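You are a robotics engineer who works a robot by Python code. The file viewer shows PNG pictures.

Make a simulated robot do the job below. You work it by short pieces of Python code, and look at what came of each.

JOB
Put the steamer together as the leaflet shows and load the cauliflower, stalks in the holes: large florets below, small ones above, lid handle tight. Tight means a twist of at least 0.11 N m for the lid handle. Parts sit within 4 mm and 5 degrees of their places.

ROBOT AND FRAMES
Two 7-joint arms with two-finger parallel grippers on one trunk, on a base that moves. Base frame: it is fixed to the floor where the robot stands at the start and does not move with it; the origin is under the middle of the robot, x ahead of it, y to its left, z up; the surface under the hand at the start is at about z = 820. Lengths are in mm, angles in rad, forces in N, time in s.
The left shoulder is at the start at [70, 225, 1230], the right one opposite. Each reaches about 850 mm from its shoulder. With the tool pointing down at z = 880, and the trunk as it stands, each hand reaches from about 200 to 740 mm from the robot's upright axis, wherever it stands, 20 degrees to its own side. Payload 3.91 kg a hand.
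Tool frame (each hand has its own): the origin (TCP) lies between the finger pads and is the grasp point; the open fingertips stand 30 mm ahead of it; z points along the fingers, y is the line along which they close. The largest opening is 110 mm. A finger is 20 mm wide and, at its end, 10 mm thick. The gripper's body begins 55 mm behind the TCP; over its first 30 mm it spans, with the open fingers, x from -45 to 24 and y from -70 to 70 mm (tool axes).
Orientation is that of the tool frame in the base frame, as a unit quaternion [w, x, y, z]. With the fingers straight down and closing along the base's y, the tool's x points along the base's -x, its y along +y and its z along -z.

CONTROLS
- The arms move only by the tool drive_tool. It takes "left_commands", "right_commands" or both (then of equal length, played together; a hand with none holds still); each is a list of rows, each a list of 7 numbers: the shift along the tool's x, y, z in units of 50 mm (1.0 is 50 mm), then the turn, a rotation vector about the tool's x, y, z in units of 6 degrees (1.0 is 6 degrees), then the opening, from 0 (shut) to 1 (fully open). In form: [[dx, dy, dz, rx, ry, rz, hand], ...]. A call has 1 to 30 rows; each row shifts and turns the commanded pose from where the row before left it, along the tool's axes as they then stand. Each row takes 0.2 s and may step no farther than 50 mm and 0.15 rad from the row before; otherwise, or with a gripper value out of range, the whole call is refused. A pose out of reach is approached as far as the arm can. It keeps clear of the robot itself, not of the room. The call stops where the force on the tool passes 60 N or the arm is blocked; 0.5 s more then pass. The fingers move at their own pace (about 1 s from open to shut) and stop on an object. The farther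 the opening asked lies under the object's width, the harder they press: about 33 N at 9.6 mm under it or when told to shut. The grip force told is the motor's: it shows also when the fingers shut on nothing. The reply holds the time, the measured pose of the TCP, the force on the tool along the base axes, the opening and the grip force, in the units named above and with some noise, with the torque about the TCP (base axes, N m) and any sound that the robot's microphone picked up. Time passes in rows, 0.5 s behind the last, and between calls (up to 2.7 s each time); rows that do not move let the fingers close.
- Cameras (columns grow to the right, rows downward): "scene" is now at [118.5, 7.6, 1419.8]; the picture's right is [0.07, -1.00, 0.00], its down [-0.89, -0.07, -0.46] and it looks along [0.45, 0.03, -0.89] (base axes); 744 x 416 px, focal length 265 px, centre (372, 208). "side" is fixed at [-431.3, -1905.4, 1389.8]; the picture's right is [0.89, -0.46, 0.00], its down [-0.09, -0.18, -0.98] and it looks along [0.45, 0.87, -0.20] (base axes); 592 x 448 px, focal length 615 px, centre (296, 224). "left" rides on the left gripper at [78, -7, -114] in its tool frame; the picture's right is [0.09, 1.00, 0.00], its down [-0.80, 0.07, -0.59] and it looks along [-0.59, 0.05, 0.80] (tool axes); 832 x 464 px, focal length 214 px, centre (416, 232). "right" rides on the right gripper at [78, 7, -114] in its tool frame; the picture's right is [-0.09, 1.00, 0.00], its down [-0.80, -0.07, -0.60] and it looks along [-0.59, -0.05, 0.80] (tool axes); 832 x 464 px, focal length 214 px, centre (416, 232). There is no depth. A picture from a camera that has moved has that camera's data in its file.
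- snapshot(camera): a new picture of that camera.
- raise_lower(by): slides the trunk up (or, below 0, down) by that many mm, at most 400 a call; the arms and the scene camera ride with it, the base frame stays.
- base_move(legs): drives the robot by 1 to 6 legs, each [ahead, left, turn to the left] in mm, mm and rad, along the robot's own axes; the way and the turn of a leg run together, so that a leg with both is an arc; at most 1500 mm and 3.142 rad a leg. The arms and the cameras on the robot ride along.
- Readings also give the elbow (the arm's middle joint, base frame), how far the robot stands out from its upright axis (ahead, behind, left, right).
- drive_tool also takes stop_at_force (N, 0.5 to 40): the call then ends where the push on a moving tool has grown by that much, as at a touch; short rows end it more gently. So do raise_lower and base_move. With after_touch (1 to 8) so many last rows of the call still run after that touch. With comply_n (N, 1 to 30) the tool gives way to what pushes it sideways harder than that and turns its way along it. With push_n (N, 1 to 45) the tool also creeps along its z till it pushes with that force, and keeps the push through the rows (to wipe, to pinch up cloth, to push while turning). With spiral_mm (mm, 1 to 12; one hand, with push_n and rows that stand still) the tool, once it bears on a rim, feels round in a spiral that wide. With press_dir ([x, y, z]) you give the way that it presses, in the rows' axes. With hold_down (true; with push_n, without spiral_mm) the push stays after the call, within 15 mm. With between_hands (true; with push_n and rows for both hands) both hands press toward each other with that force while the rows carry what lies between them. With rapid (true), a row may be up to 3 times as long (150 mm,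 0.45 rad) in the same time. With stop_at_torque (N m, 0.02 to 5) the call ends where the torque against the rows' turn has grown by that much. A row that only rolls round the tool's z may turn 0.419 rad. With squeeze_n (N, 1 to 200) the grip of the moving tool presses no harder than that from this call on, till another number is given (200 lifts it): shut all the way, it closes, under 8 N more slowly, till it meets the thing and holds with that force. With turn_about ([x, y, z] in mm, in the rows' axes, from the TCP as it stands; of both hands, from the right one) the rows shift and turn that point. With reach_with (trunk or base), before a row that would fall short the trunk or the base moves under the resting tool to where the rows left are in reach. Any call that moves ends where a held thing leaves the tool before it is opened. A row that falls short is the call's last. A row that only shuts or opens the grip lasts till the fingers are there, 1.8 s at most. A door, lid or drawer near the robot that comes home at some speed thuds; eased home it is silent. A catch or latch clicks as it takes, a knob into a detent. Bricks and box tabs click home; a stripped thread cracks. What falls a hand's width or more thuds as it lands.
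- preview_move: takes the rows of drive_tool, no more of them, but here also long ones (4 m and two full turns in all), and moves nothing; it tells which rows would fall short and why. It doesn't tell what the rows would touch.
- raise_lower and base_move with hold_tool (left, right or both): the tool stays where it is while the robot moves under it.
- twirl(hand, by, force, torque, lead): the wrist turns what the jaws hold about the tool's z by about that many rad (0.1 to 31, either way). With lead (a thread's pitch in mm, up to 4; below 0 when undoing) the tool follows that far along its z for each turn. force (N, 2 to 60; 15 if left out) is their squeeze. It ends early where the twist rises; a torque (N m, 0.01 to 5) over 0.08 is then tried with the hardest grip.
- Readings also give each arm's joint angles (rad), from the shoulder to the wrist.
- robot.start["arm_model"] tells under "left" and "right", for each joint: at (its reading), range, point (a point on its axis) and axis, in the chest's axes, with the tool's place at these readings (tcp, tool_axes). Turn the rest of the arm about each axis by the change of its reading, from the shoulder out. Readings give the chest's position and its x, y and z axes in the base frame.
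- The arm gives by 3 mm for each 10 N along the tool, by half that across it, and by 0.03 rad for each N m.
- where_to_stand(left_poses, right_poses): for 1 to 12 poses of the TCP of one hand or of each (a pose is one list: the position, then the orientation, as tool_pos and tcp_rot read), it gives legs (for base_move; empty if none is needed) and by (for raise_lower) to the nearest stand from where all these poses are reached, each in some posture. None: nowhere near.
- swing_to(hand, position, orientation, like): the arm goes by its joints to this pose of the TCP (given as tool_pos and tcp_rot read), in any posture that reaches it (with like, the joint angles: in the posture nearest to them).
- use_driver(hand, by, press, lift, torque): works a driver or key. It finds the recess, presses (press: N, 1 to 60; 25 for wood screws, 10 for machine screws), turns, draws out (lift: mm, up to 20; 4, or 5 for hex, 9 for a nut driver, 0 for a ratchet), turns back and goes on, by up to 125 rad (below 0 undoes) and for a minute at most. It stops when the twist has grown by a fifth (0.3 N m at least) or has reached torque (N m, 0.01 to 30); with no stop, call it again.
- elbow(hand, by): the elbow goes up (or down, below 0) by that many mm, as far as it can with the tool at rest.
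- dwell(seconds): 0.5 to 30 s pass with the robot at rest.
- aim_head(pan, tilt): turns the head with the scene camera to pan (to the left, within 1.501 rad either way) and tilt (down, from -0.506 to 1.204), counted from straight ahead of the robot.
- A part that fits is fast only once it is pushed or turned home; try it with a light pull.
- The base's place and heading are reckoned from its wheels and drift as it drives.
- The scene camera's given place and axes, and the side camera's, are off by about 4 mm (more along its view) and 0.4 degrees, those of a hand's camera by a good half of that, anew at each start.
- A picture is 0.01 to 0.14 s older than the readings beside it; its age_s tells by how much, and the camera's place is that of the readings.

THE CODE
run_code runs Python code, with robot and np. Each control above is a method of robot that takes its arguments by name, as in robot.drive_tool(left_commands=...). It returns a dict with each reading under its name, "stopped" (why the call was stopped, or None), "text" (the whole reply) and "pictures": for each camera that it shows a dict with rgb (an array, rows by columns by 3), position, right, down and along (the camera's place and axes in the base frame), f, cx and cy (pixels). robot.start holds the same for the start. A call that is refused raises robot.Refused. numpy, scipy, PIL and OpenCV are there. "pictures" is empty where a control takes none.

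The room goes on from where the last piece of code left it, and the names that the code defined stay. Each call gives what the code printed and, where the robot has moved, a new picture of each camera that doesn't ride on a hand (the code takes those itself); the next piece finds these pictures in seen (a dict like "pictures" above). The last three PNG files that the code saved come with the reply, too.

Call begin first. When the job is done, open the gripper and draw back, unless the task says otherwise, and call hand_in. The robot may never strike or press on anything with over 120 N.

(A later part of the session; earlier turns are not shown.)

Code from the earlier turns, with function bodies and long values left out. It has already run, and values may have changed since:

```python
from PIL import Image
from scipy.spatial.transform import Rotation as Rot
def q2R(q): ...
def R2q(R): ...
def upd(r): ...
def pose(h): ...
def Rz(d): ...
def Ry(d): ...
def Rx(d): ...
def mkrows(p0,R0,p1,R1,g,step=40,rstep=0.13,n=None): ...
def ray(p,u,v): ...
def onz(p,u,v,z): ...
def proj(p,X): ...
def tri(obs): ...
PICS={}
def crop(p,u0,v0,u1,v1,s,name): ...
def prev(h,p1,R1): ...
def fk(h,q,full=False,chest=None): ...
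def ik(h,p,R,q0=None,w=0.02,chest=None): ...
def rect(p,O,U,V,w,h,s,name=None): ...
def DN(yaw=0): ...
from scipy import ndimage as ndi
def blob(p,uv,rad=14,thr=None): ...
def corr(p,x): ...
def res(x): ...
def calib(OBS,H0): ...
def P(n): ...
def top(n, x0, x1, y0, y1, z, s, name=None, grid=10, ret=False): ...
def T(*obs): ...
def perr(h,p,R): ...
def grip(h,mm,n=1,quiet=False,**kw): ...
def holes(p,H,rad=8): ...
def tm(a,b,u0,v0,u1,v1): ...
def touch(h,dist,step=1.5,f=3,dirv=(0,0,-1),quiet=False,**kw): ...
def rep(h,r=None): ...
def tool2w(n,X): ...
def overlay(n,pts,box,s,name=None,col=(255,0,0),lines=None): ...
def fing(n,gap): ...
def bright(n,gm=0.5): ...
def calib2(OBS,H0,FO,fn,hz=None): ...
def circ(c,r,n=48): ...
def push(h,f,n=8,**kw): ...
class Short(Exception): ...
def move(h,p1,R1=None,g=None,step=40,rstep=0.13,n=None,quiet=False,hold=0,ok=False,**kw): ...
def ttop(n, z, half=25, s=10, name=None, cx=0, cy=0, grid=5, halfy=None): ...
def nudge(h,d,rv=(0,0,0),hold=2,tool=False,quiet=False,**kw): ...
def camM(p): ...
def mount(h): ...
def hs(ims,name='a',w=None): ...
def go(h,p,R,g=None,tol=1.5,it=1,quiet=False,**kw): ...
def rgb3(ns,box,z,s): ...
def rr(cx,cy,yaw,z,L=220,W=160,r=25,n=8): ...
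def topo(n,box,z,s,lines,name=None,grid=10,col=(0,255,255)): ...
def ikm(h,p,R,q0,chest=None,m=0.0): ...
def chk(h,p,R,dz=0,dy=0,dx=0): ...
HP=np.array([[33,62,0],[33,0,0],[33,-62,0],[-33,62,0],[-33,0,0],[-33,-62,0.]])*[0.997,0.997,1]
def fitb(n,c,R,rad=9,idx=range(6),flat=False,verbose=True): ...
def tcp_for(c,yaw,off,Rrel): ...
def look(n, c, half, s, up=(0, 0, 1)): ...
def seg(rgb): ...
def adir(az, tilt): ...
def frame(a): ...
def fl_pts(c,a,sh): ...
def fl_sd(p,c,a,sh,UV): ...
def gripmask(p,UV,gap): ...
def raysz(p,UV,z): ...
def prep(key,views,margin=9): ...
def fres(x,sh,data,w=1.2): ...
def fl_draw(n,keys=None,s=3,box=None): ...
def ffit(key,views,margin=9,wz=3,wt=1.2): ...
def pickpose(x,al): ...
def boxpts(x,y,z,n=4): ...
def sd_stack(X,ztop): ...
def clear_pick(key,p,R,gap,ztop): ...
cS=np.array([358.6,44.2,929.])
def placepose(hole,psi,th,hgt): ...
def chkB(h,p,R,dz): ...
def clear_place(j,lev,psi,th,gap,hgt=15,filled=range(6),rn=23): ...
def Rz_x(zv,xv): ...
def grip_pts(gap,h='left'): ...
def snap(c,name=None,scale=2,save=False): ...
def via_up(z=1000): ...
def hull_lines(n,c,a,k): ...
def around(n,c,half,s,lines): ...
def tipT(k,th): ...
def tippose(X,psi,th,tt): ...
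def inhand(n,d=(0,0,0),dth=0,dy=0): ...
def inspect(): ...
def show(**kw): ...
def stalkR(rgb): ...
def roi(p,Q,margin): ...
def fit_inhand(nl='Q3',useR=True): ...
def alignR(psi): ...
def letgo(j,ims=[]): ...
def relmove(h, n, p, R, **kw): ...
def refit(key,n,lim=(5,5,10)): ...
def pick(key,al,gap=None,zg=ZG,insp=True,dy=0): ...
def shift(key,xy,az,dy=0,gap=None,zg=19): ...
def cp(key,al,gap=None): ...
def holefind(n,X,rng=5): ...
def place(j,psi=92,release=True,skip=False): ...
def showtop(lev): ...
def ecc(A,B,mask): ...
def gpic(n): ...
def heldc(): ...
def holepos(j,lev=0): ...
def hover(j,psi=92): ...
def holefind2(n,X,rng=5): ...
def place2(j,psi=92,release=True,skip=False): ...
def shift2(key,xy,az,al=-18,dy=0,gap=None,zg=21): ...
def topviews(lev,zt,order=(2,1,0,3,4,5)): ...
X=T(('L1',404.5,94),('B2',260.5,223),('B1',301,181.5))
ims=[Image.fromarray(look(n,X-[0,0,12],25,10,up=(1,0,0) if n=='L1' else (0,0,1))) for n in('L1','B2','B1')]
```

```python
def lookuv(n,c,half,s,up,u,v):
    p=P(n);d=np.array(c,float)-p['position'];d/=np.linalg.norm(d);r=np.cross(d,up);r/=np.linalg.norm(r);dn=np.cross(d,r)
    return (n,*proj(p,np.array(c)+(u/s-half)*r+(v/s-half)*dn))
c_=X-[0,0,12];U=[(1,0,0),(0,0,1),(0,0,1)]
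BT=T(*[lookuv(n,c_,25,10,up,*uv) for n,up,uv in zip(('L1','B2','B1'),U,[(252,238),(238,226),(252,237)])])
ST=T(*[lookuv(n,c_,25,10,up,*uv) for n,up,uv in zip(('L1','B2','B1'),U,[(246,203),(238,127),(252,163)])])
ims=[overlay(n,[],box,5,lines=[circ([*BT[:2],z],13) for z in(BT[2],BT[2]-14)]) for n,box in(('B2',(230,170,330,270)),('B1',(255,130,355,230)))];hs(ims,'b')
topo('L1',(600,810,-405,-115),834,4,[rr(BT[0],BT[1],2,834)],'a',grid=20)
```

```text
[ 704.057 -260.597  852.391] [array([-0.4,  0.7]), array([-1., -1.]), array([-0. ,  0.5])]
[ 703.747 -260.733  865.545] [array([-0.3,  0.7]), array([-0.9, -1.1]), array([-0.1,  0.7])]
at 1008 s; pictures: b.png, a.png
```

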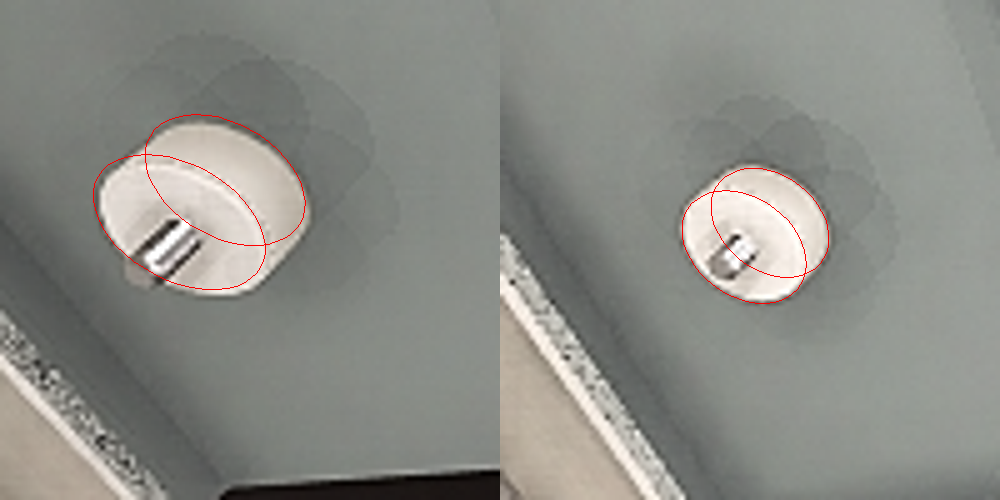

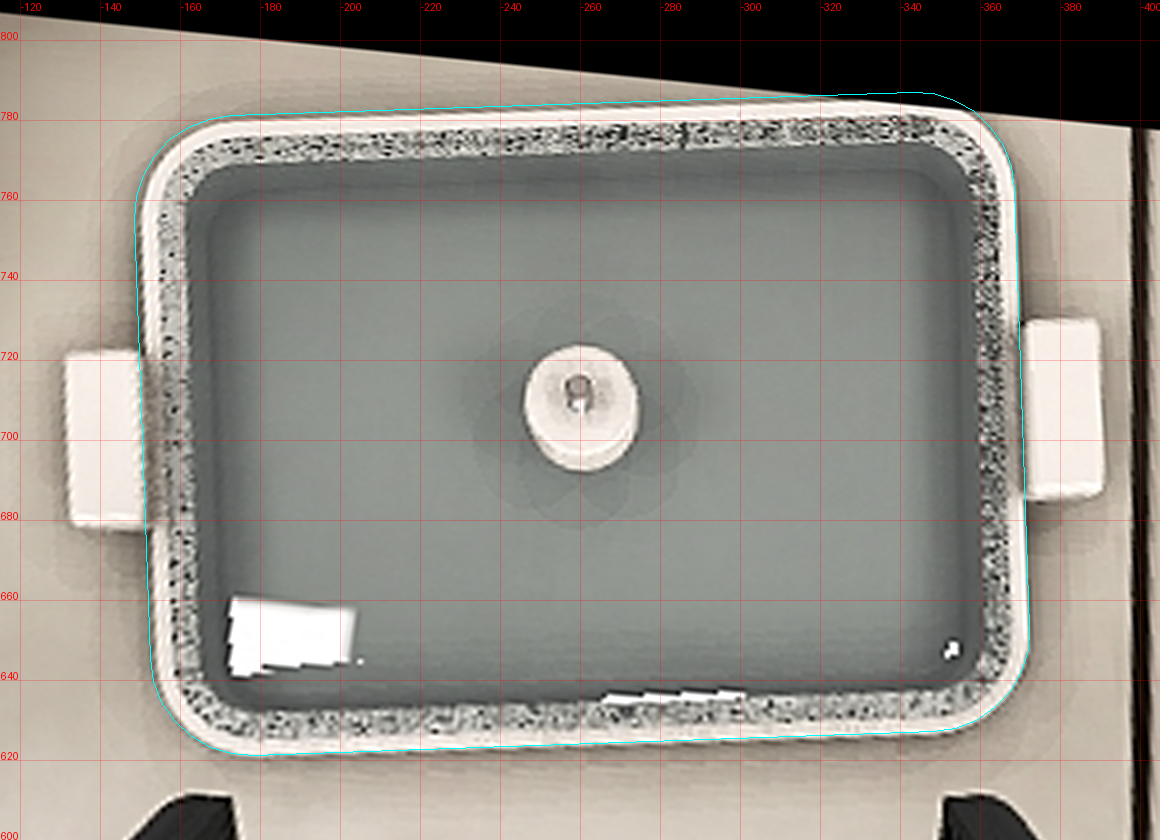

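```python
RL=DN(2.0)@Ry(20)
print(chkB('right',[694,-261,871],RL,15),chkB('right',[348,44,1089],RL,146),chkB('right',[348,44,1130],RL,146),chkB('right',[348,44,1130],RL,190),chkB('right',[500,-200,1130],RL,146))
r=upd(robot.raise_lower(by=-130,hold_tool='right'));rep('right');rep('left');print(r['chest position'],r['right_joint angles'])
```

```text
e0 m0.54 j5 e0 m0.31 j2 e0 m0.33 j2 e0 m0.31 j2 e0 m0.31 j5
R t 1010.5 p [ 600.1 -264.6  958.3] z [ 0.343 -0.006 -0.939] yaw -0.1 F [-0.6, -0.2, 0.6] T [0.0, 0.01, 0.02] gap 110.3 gf 0.1
L t 1010.5 p [396.7 340.7 981.3] z [ 0.004  0.001 -1.   ] yaw 90.0 F [0.4, 0.0, 0.0] T [0.0, -0.03, -0.01] gap 38.5 gf 0.1
[4.6, -0.5, 1251.4] [1.817, 0.796, -2.073, 1.567, -0.997, -0.077, -0.803]
at 1011 s; pictures: scene, side
```

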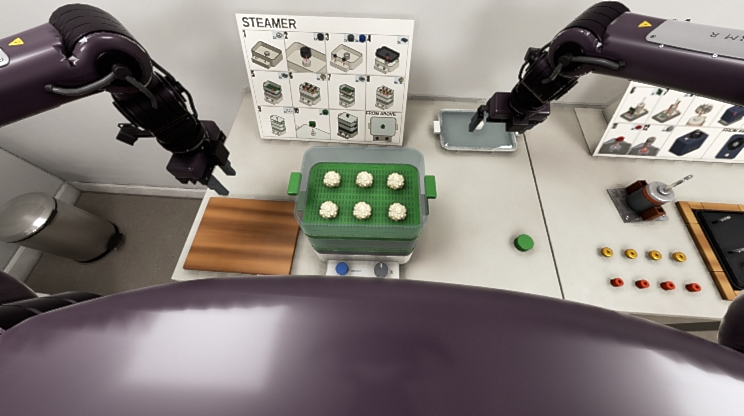

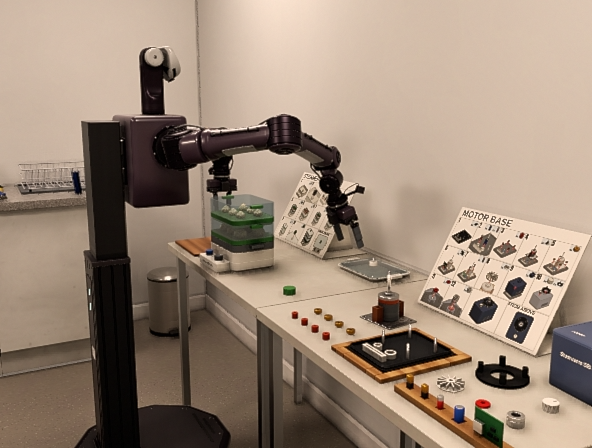

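```python
move('right',[680,-261,925],RL,g=44/110,quiet=True)
go('right',[695,-261,892],RL,step=12)
snap('right','L2',save=True)
overlay('L2',[],(340,120,500,260),6,'a',lines=[circ([*BT[:2],z],13) for z in(BT[2],BT[2]-13.5)]+[circ(ST,3)])
```

```text
R t 1013.7 p [ 696.2 -259.9  890.9] z [ 0.339  0.013 -0.941] yaw 1.9 F [0.26, 0.58, -0.39] T [-0.01, -0.04, 0.02] gap 43.8 gf 0.1
at 1014 s; pictures: scene, side, L2.png, a.png
```

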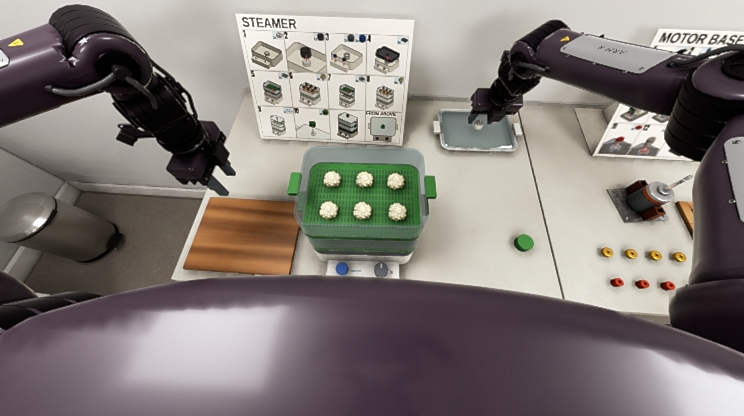

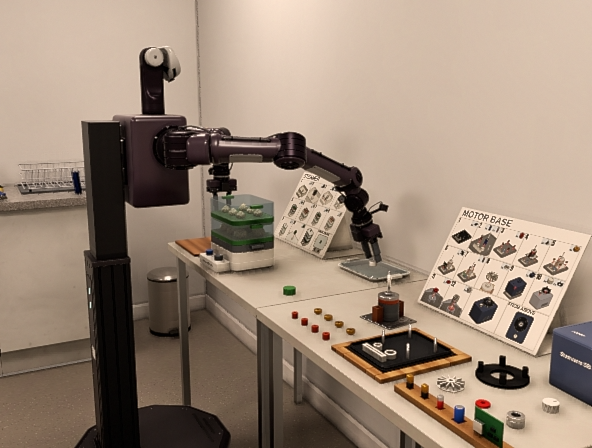

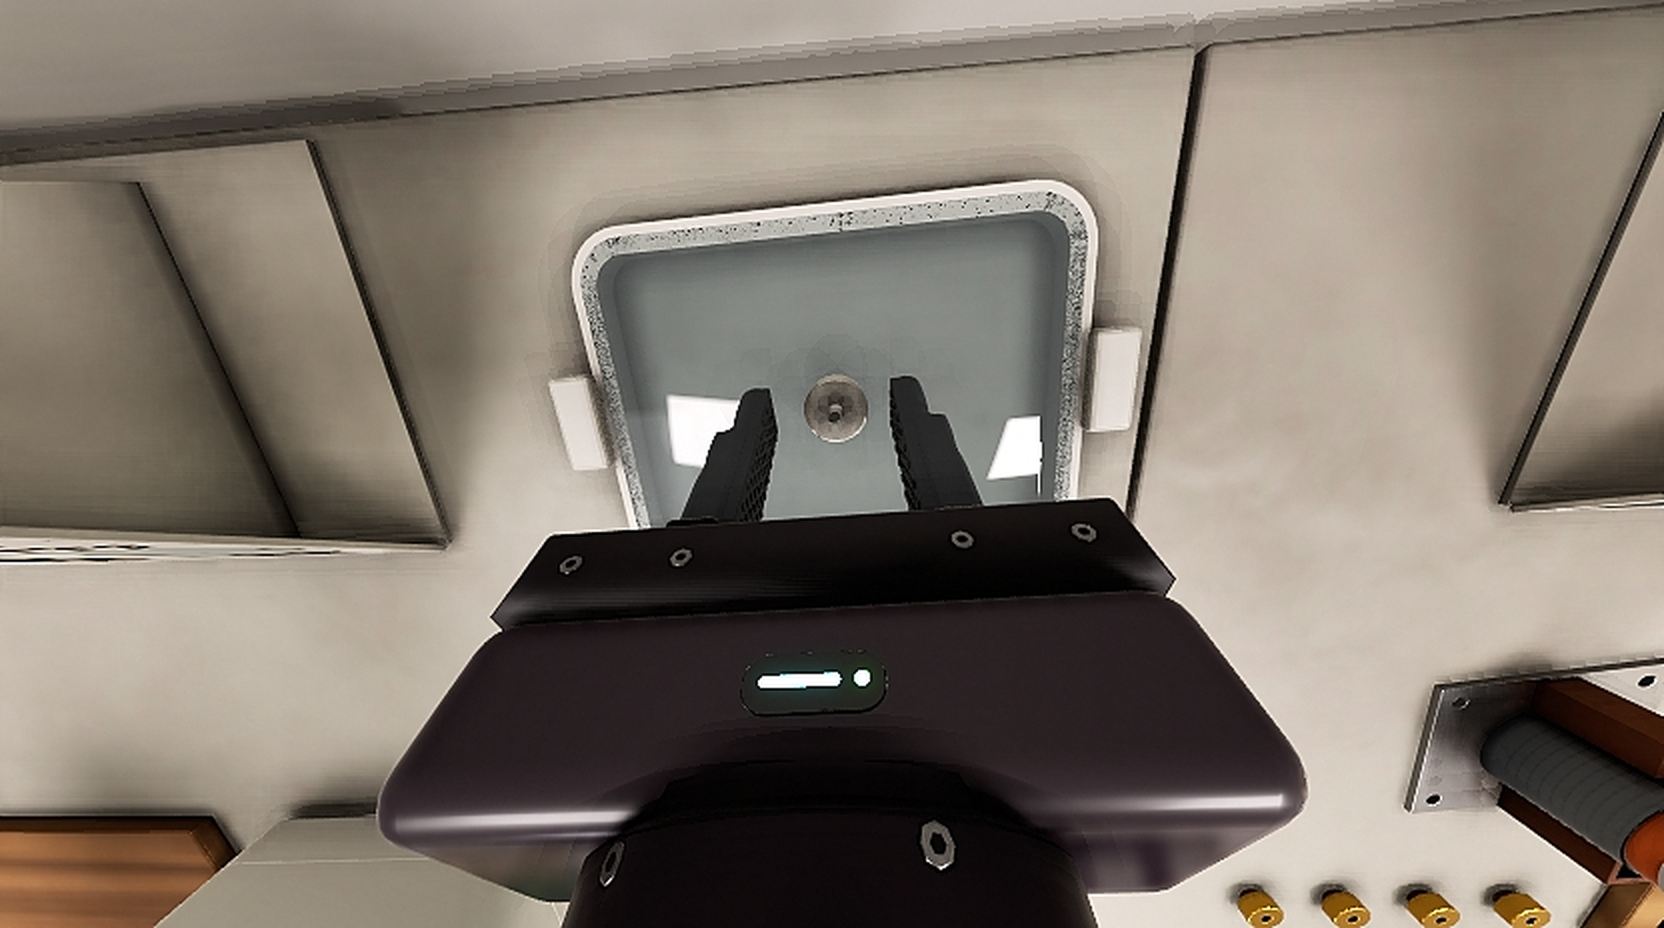

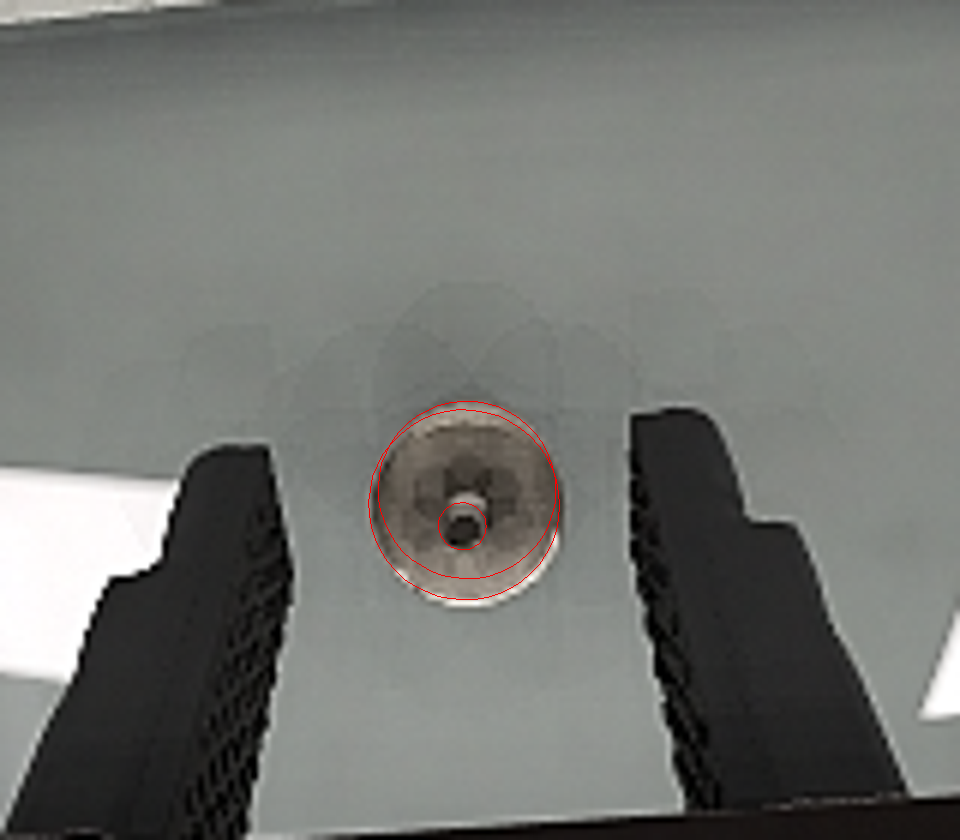

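```python
t,Rt=PICS['L2']['tool'];print(t)
nudge('right',[694.6-t[0],-261.2-t[1],-10],quiet=True)
r=touch('right',16,step=1,f=2.5)
nudge('right',[0,0,1.2],hold=3)
snap('right','L3')
overlay('L3',[],(340,120,500,260),6,'a',lines=[circ([703.3,-260.9,z],13) for z in(BT[2],BT[2]-13.5)]+[circ([703.3,-260.9,ST[2]],3)])
```

```text
[ 696.037 -259.708  891.686]
R t 1016.7 p [ 692.7 -261.5  875.7] z [ 0.339  0.013 -0.941] yaw 1.8 F [-0.9, 0.5, -0.1] T [0.0, 0.0, -0.02] gap 43.8 gf 0.1
    >> stopped in row 9 (right hand): the force on the tool changed by as much as was asked; the commanded pose now lies on the row's line, as far along as the tool got
R t 1018.3 p [ 692.8 -262.2  877.3] z [ 0.337  0.011 -0.941] yaw 1.6 F [-0.2, 0.16, 0.2] T [0.0, -0.02, 0.01] gap 43.8 gf 0.1
at 1018 s; pictures: scene, side, a.png
```

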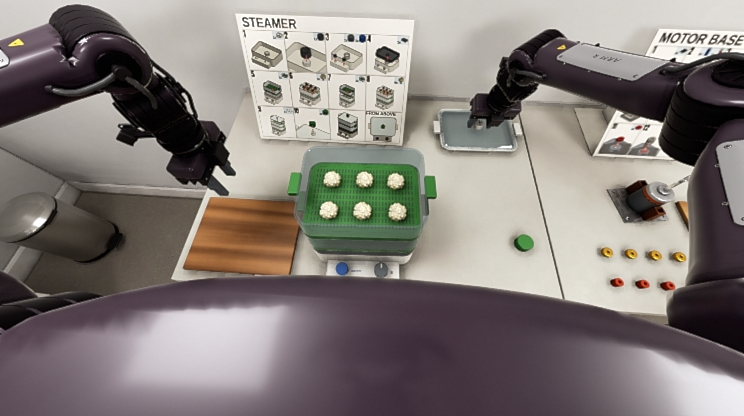

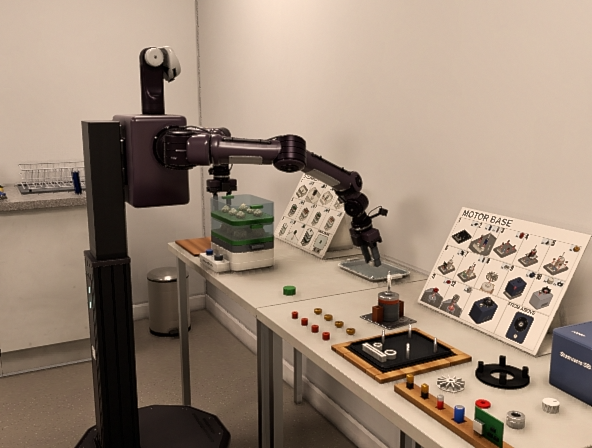

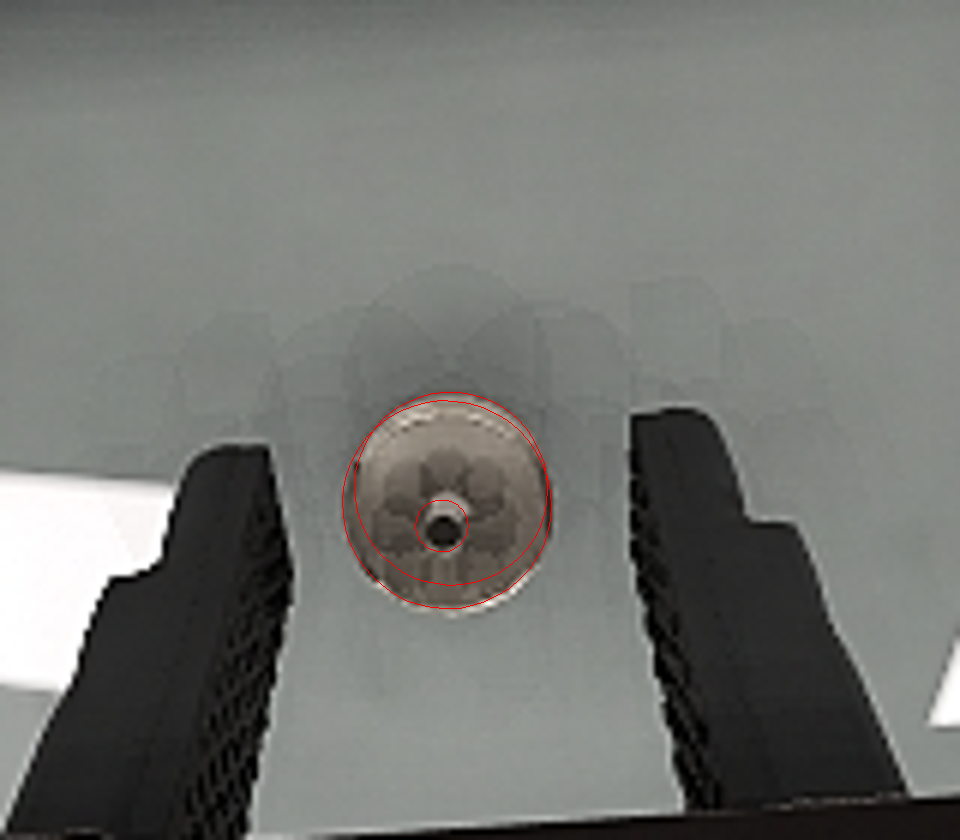

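```python
nudge('right',[1.5,0.8,0],quiet=True)
r=touch('right',10,step=0.7,f=4)
r=nudge('right',[0,0,-0.8],hold=4)
```

```text
R t 1020.9 p [ 692.8 -260.1  876.7] z [ 0.341  0.013 -0.94 ] yaw 1.8 F [0.4, 0.4, -0.6] T [-0.01, 0.01, -0.03] gap 43.8 gf 0.0
    >> stopped in row 7 (right hand): the force on the tool changed by as much as was asked; the commanded pose now lies on the row's line, as far along as the tool got
R t 1022.0 p [ 693.3 -260.3  876.6] z [ 0.339  0.011 -0.941] yaw 1.8 F [-0.24, -0.21, 1.89] T [-0.03, 0.04, 0.0] gap 44.0 gf 0.0
at 1022 s; pictures: scene, side
```

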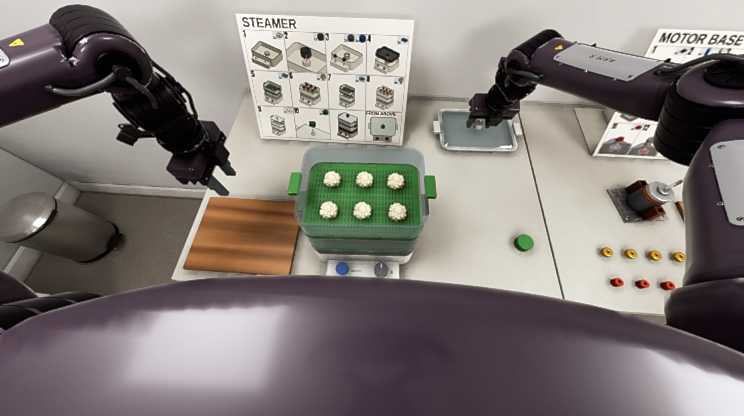

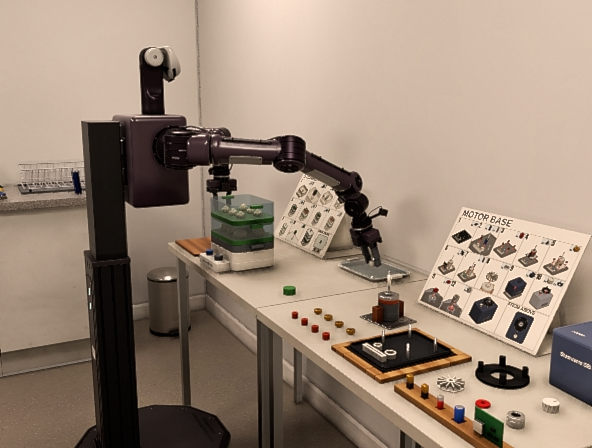

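```python
nudge('right',[0,0,1.2],quiet=True,hold=1)
nudge('right',[2.5,-0.5,0],hold=3)
snap('right','L3')
grip('right',30,n=1,quiet=True);grip('right',0,n=3,squeeze_n=200)
snap('right','L4')
p0,R0=pose('right')
move('right',p0+[0,0,12],R0,step=3,hold=3)
snap('right','L5',save=True)
```

```text
R t 1023.7 p [ 697.5 -260.6  876.3] z [ 0.339  0.013 -0.941] yaw 1.9 F [0.41, -0.49, 0.25] T [0.01, -0.03, -0.01] gap 43.9 gf 0.0
R t 1025.7 p [ 697.4 -262.6  876.1] z [ 0.342  0.011 -0.939] yaw 1.8 F [-0.1, 0.23, 0.22] T [-0.15, 0.14, -0.04] gap 25.1 gf 32.8
R t 1027.2 p [ 697.6 -260.   887.4] z [ 0.342  0.011 -0.939] yaw 1.6 F [-0.07, -0.18, -1.23] T [-0.03, 0.01, -0.03] gap 25.1 gf 32.2
at 1027 s; pictures: scene, side, L5.png
```

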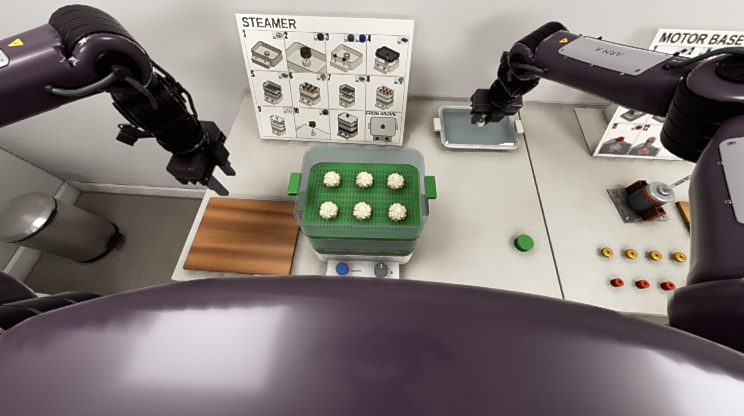

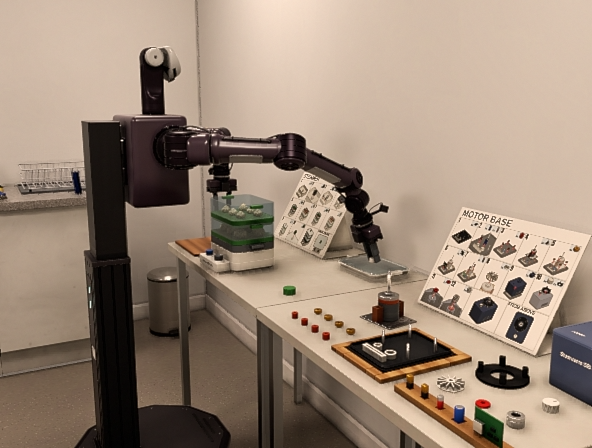

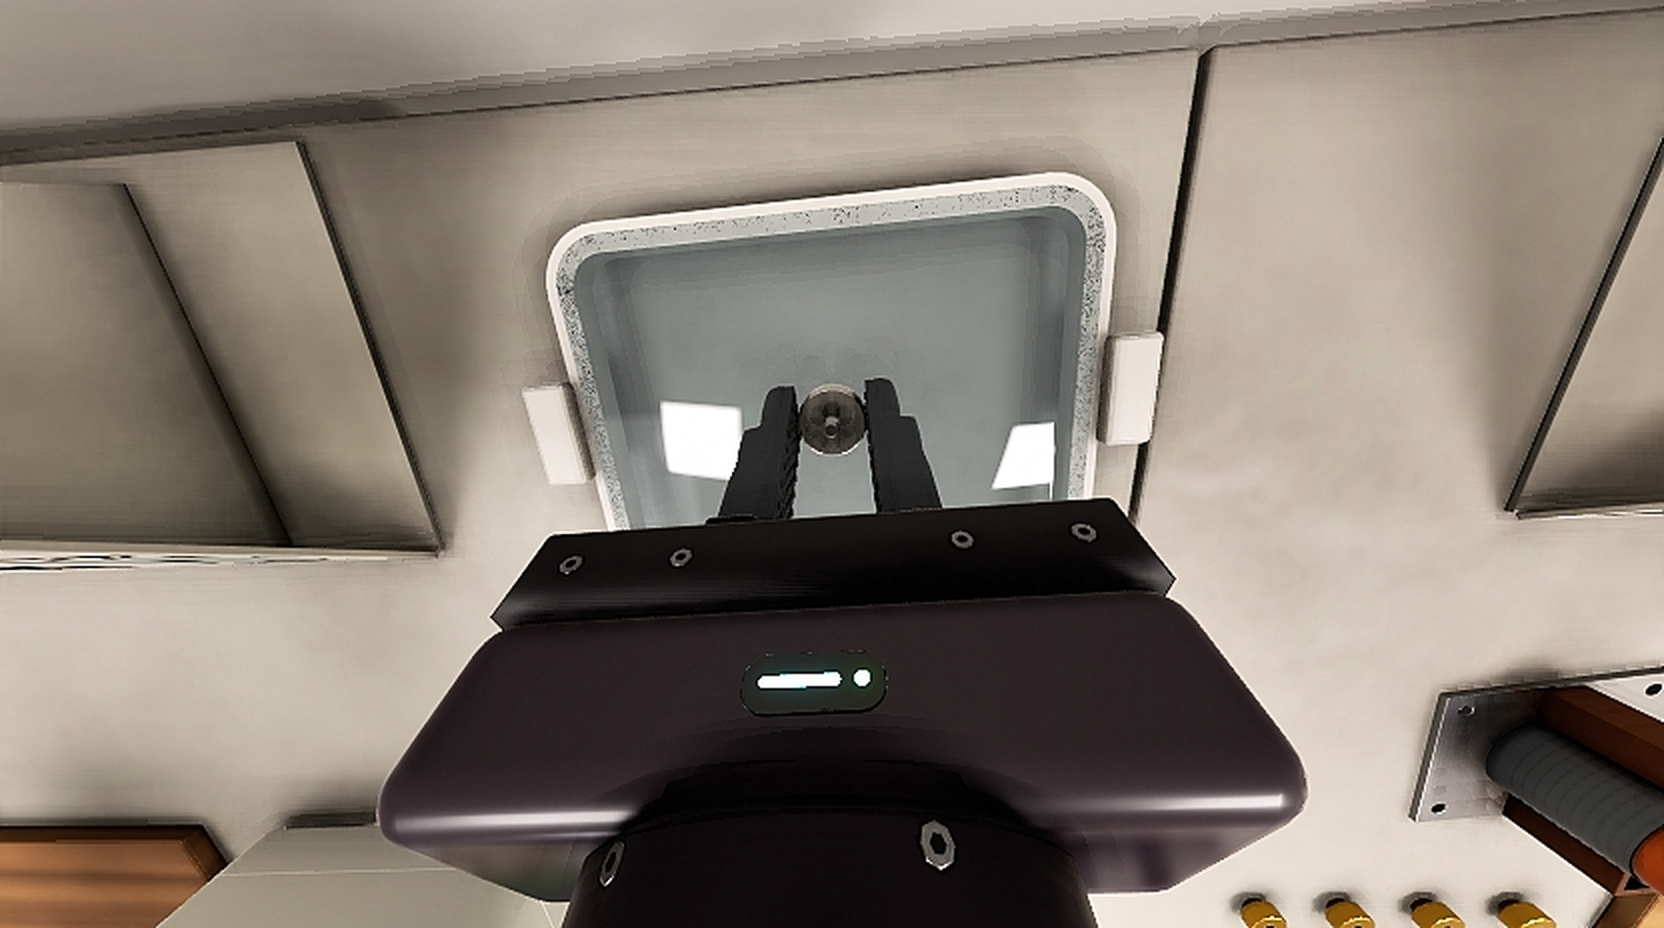

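```python
g=lambda n:PICS[n]['rgb'][70:275,245:600,1]
Image.fromarray(np.dstack([g('L4'),g('L5'),g('L5')])).resize((355*4,205*4),Image.BICUBIC).save('a.png')
for n in('L3','L4','L5'): print(PICS[n]['tool'][0])
ims=[topo(n,(660,800,-400,-120),834,4,[rr(703,-261,2,834)],grid=20) for n in('L3','L4')];hs(ims,'b',1)
```

```text
[ 696.996 -260.749  876.49 ]
[ 696.053 -260.264  876.682]
[ 697.328 -260.119  888.216]
at 1027 s; pictures: a.png, b.png
```

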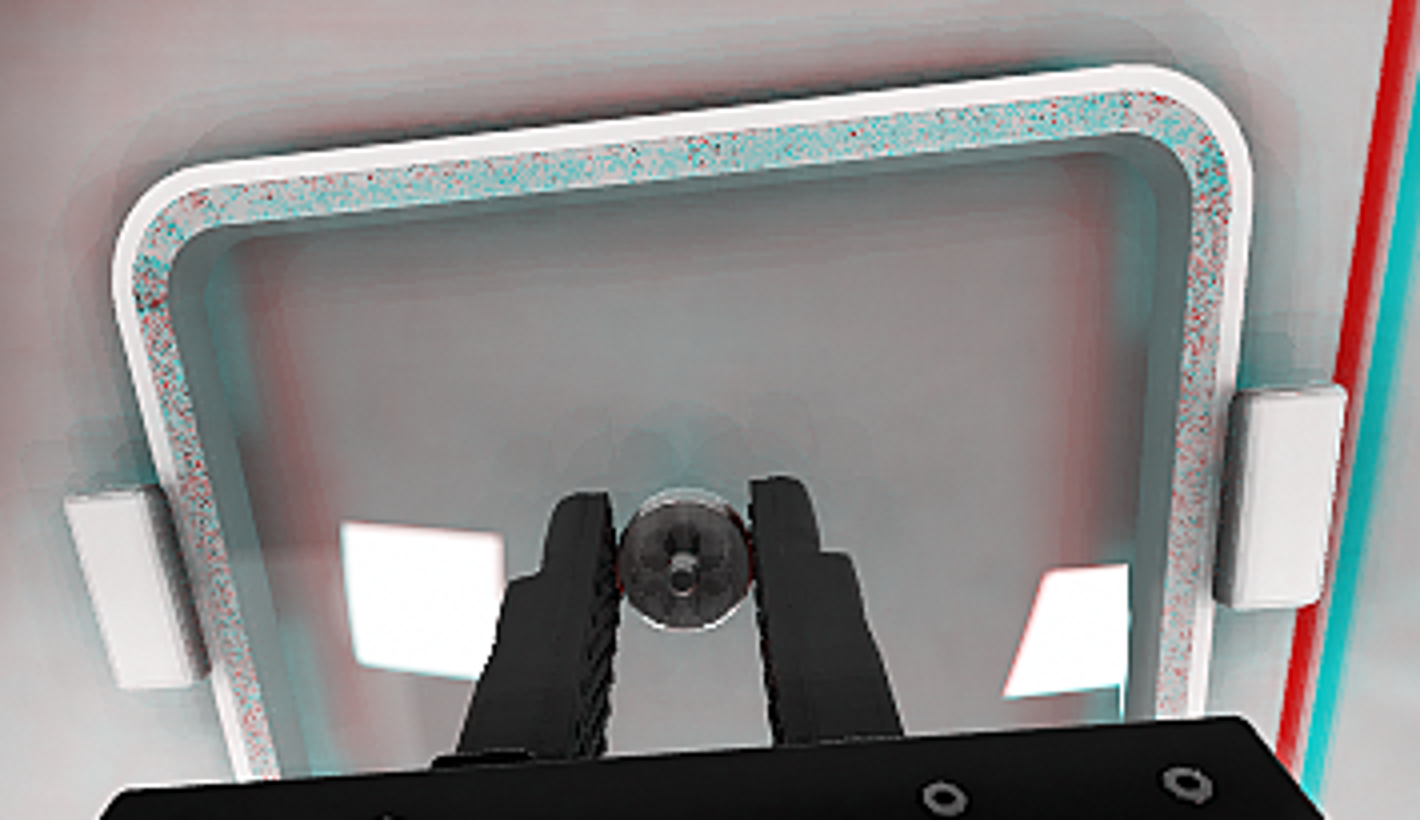

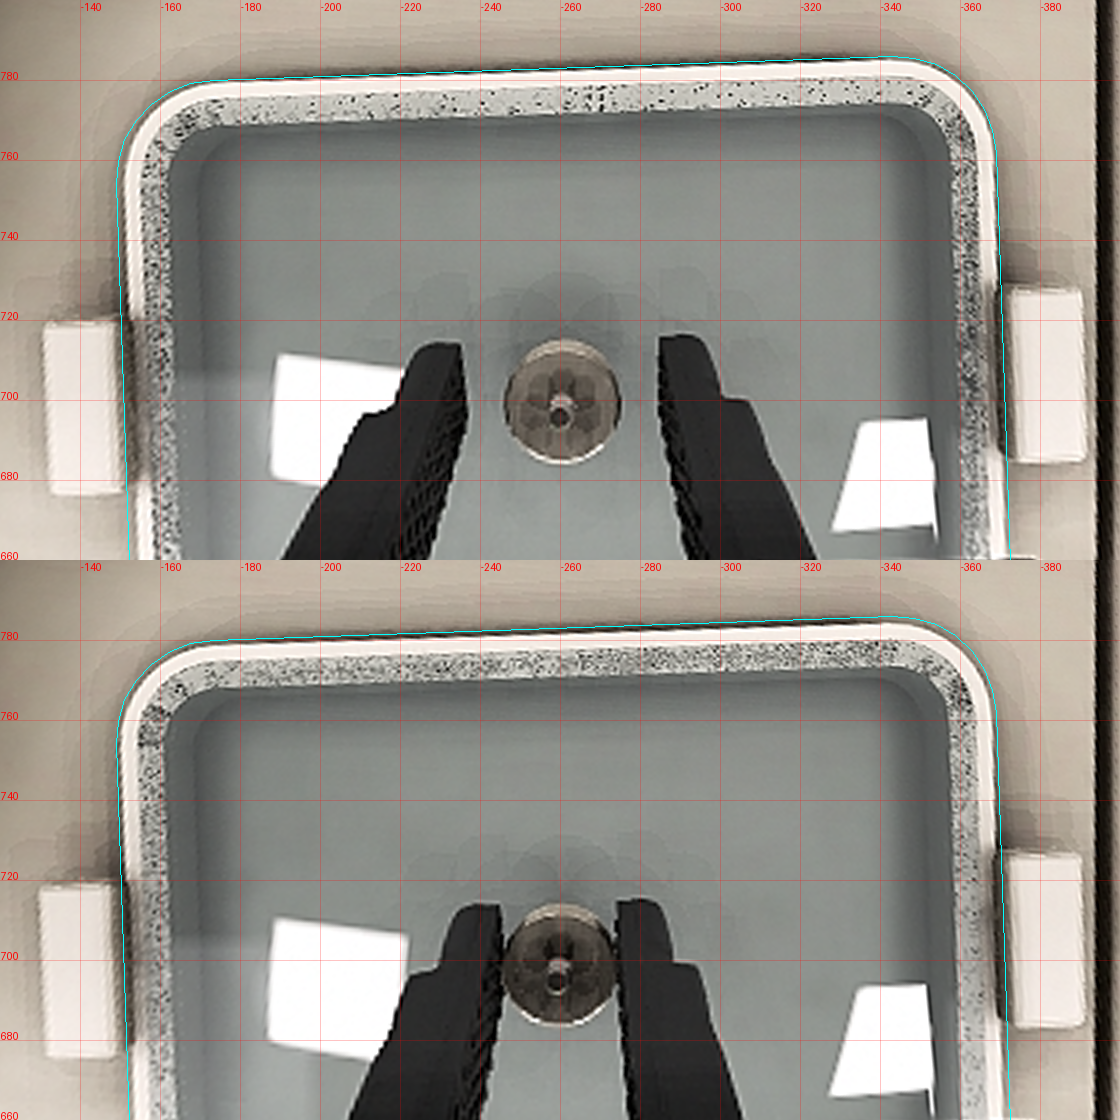

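```python
def edgeline(n,z,xr,yr,s=6):
    # far edge of the white rim: strongest bright->dark step going +x, for each y
    im=np.array(top(n,*xr,*yr,z,s,grid=0))[...,1].astype(float);im=ndi.gaussian_filter(im,(1.5,6));d=np.diff(im,axis=0)
    v=d.argmax(0);xs=xr[1]-(v+0.5)/s;ys=yr[1]-np.arange(im.shape[1])/s
    k=np.polyfit(ys-np.mean(yr),xs,1);return k[1],-np.degrees(np.arctan(k[0])),np.std(xs-np.polyval(k,ys-np.mean(yr)))
print(edgeline('L4',832.6,(775,792),(-335,-185)))
xe,yawL,_=edgeline('L4',832.6,(775,792),(-335,-185))
t4,Rt4=PICS['L4']['tool'];offL=Rt4.T@(np.array([701.8,-260.7,820.6])-t4);RrelL=Rt4.T@Rz(yawL);print(offL)
r=upd(robot.raise_lower(by=140));rep('right')
p0,R0=pose('right')
move('right',[540,-240,1135],R0,step=25,quiet=True)
cLid=np.array([358.9,44.5,1038.7])
tp,R=tcp_for(cLid,2.35,offL,RrelL);print(tp)
move('right',[tp[0],tp[1],1135],R,step=25,quiet=True)
go('right',tp+[0,0,18],R,step=10,it=2,tol=1.0)
snap('right','L6',save=True)
snap('side','sd');Image.fromarray(look('sd',cS+[0,0,70],(170,130),3.5)).save('a.png')
```

```text
(np.float64(782.0041758894716), np.float64(1.8518933203428984), np.float64(0.08126617640747573))
[-13.982   0.601  54.613]
R t 1029.5 p [ 697.  -260.4 1027.2] z [ 0.342  0.011 -0.939] yaw 1.6 F [0.6, -0.4, -2.5] T [0.03, -0.02, 0.0] gap 25.1 gf 33.0
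[ 353.149   44.886 1094.782]
R t 1036.9 p [ 352.6   45.3 1112.4] z [ 0.346  0.015 -0.938] yaw 2.2 F [-0.15, -0.29, -1.44] T [-0.01, 0.02, 0.01] gap 25.1 gf 32.6
at 1037 s; pictures: scene, side, L6.png, a.png
```

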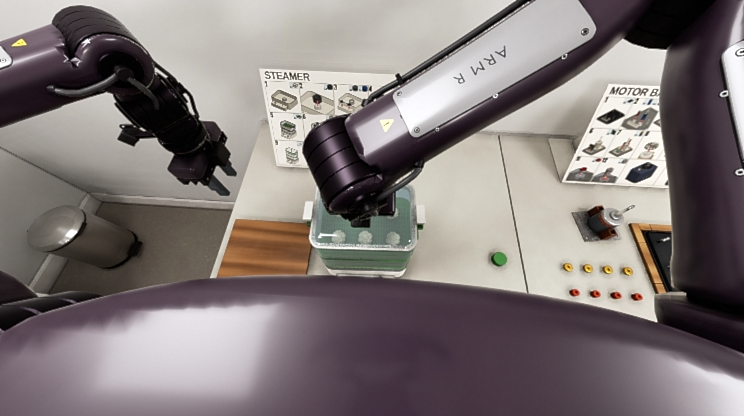

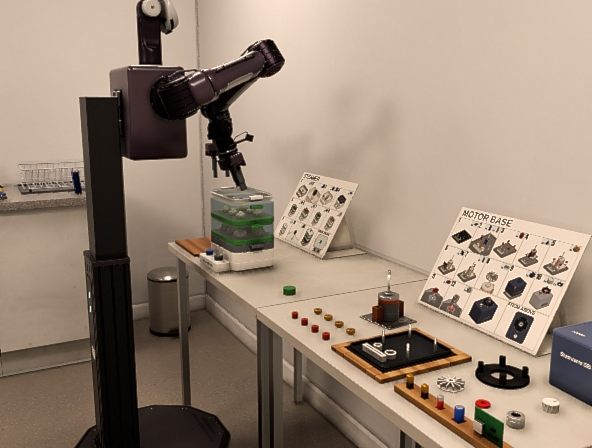

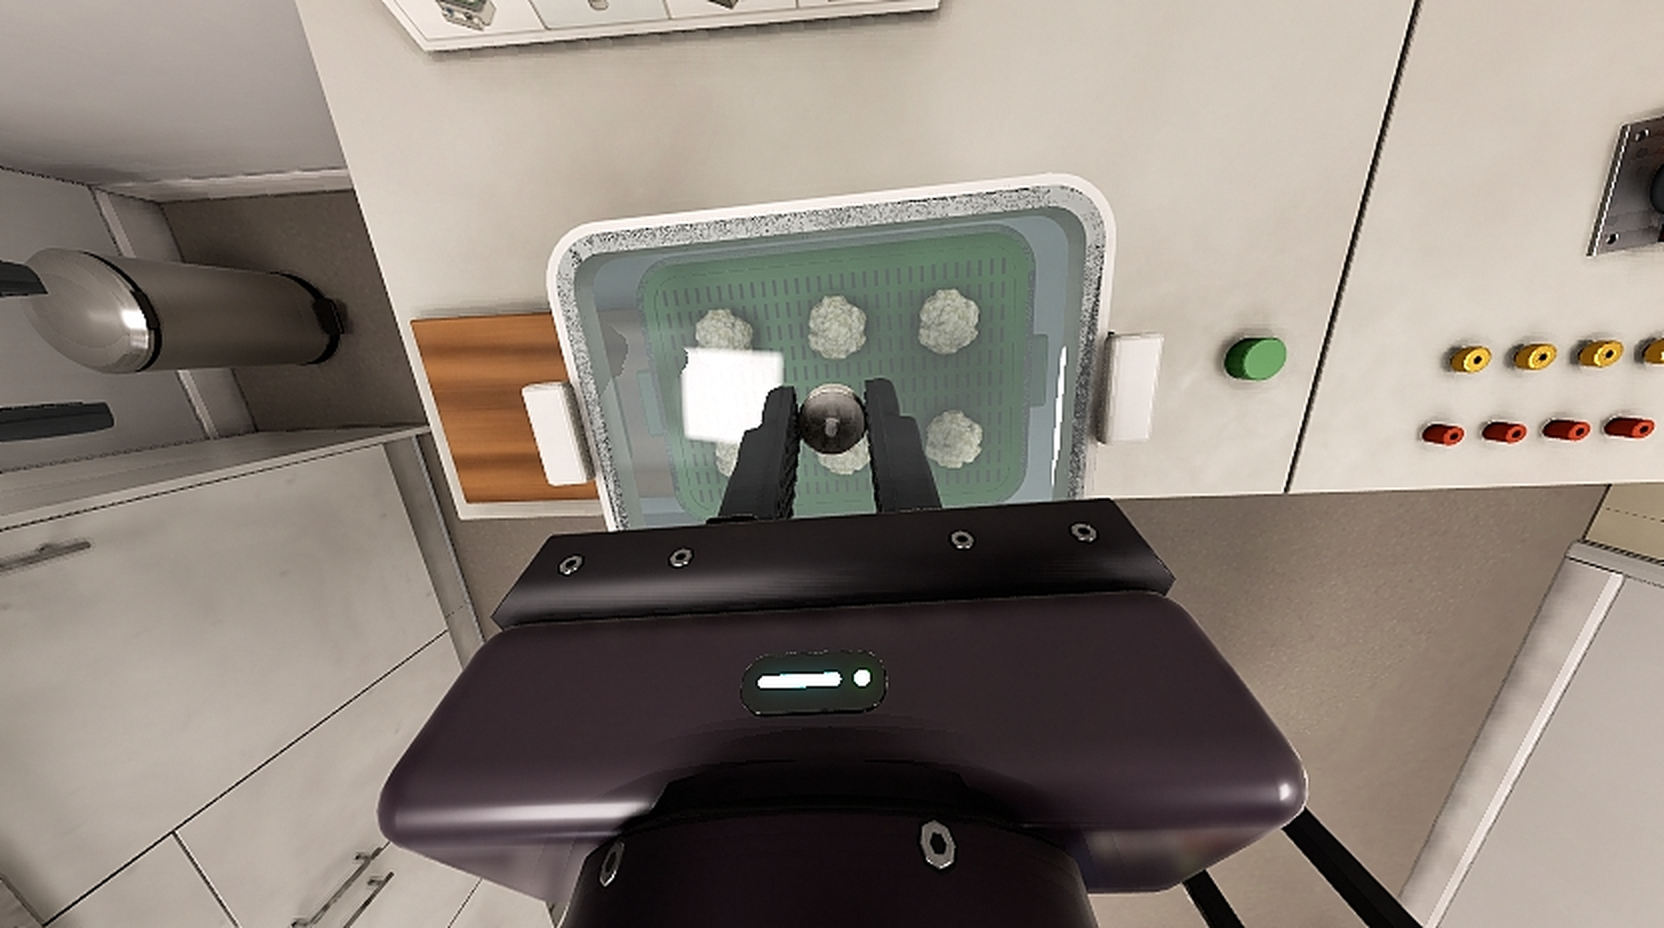

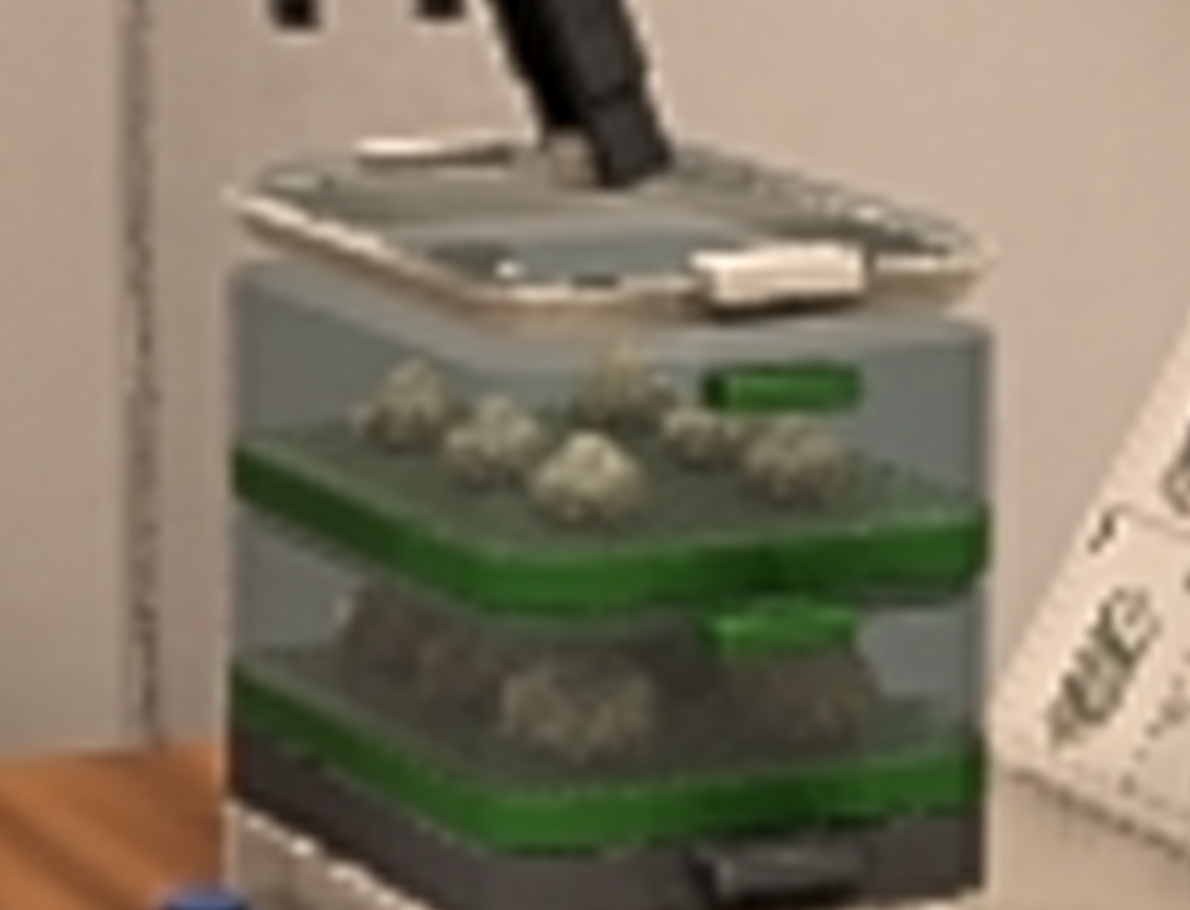

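```python
def heldL(n=None):
    t,Rt=PICS[n]['tool'] if n else pose('right');return (t+Rt@offL).round(1),Rot.from_matrix(Rt@RrelL).as_euler('xyz',degrees=True).round(2)
print(heldL('L6'))
c6,a6=heldL('L6')
topo('L6',(270,450,-80,170),994.5,5,[rr(c6[0],c6[1],a6[2],0),rr(c6[0],c6[1],a6[2],0,L=213,W=153,r=22)]+[circ(c6+Rz(a6[2])@h,16) for h in HP],'a',grid=0)
Image.fromarray(np.dstack([g('L4'),g('L6'),g('L6')])).resize((355*3,205*3),Image.BICUBIC).save('b.png')
```

```text
(array([ 357.8,   45.1, 1056.7]), array([ 0.1 , -0.05,  2.37]))
at 1037 s; pictures: a.png, b.png
```

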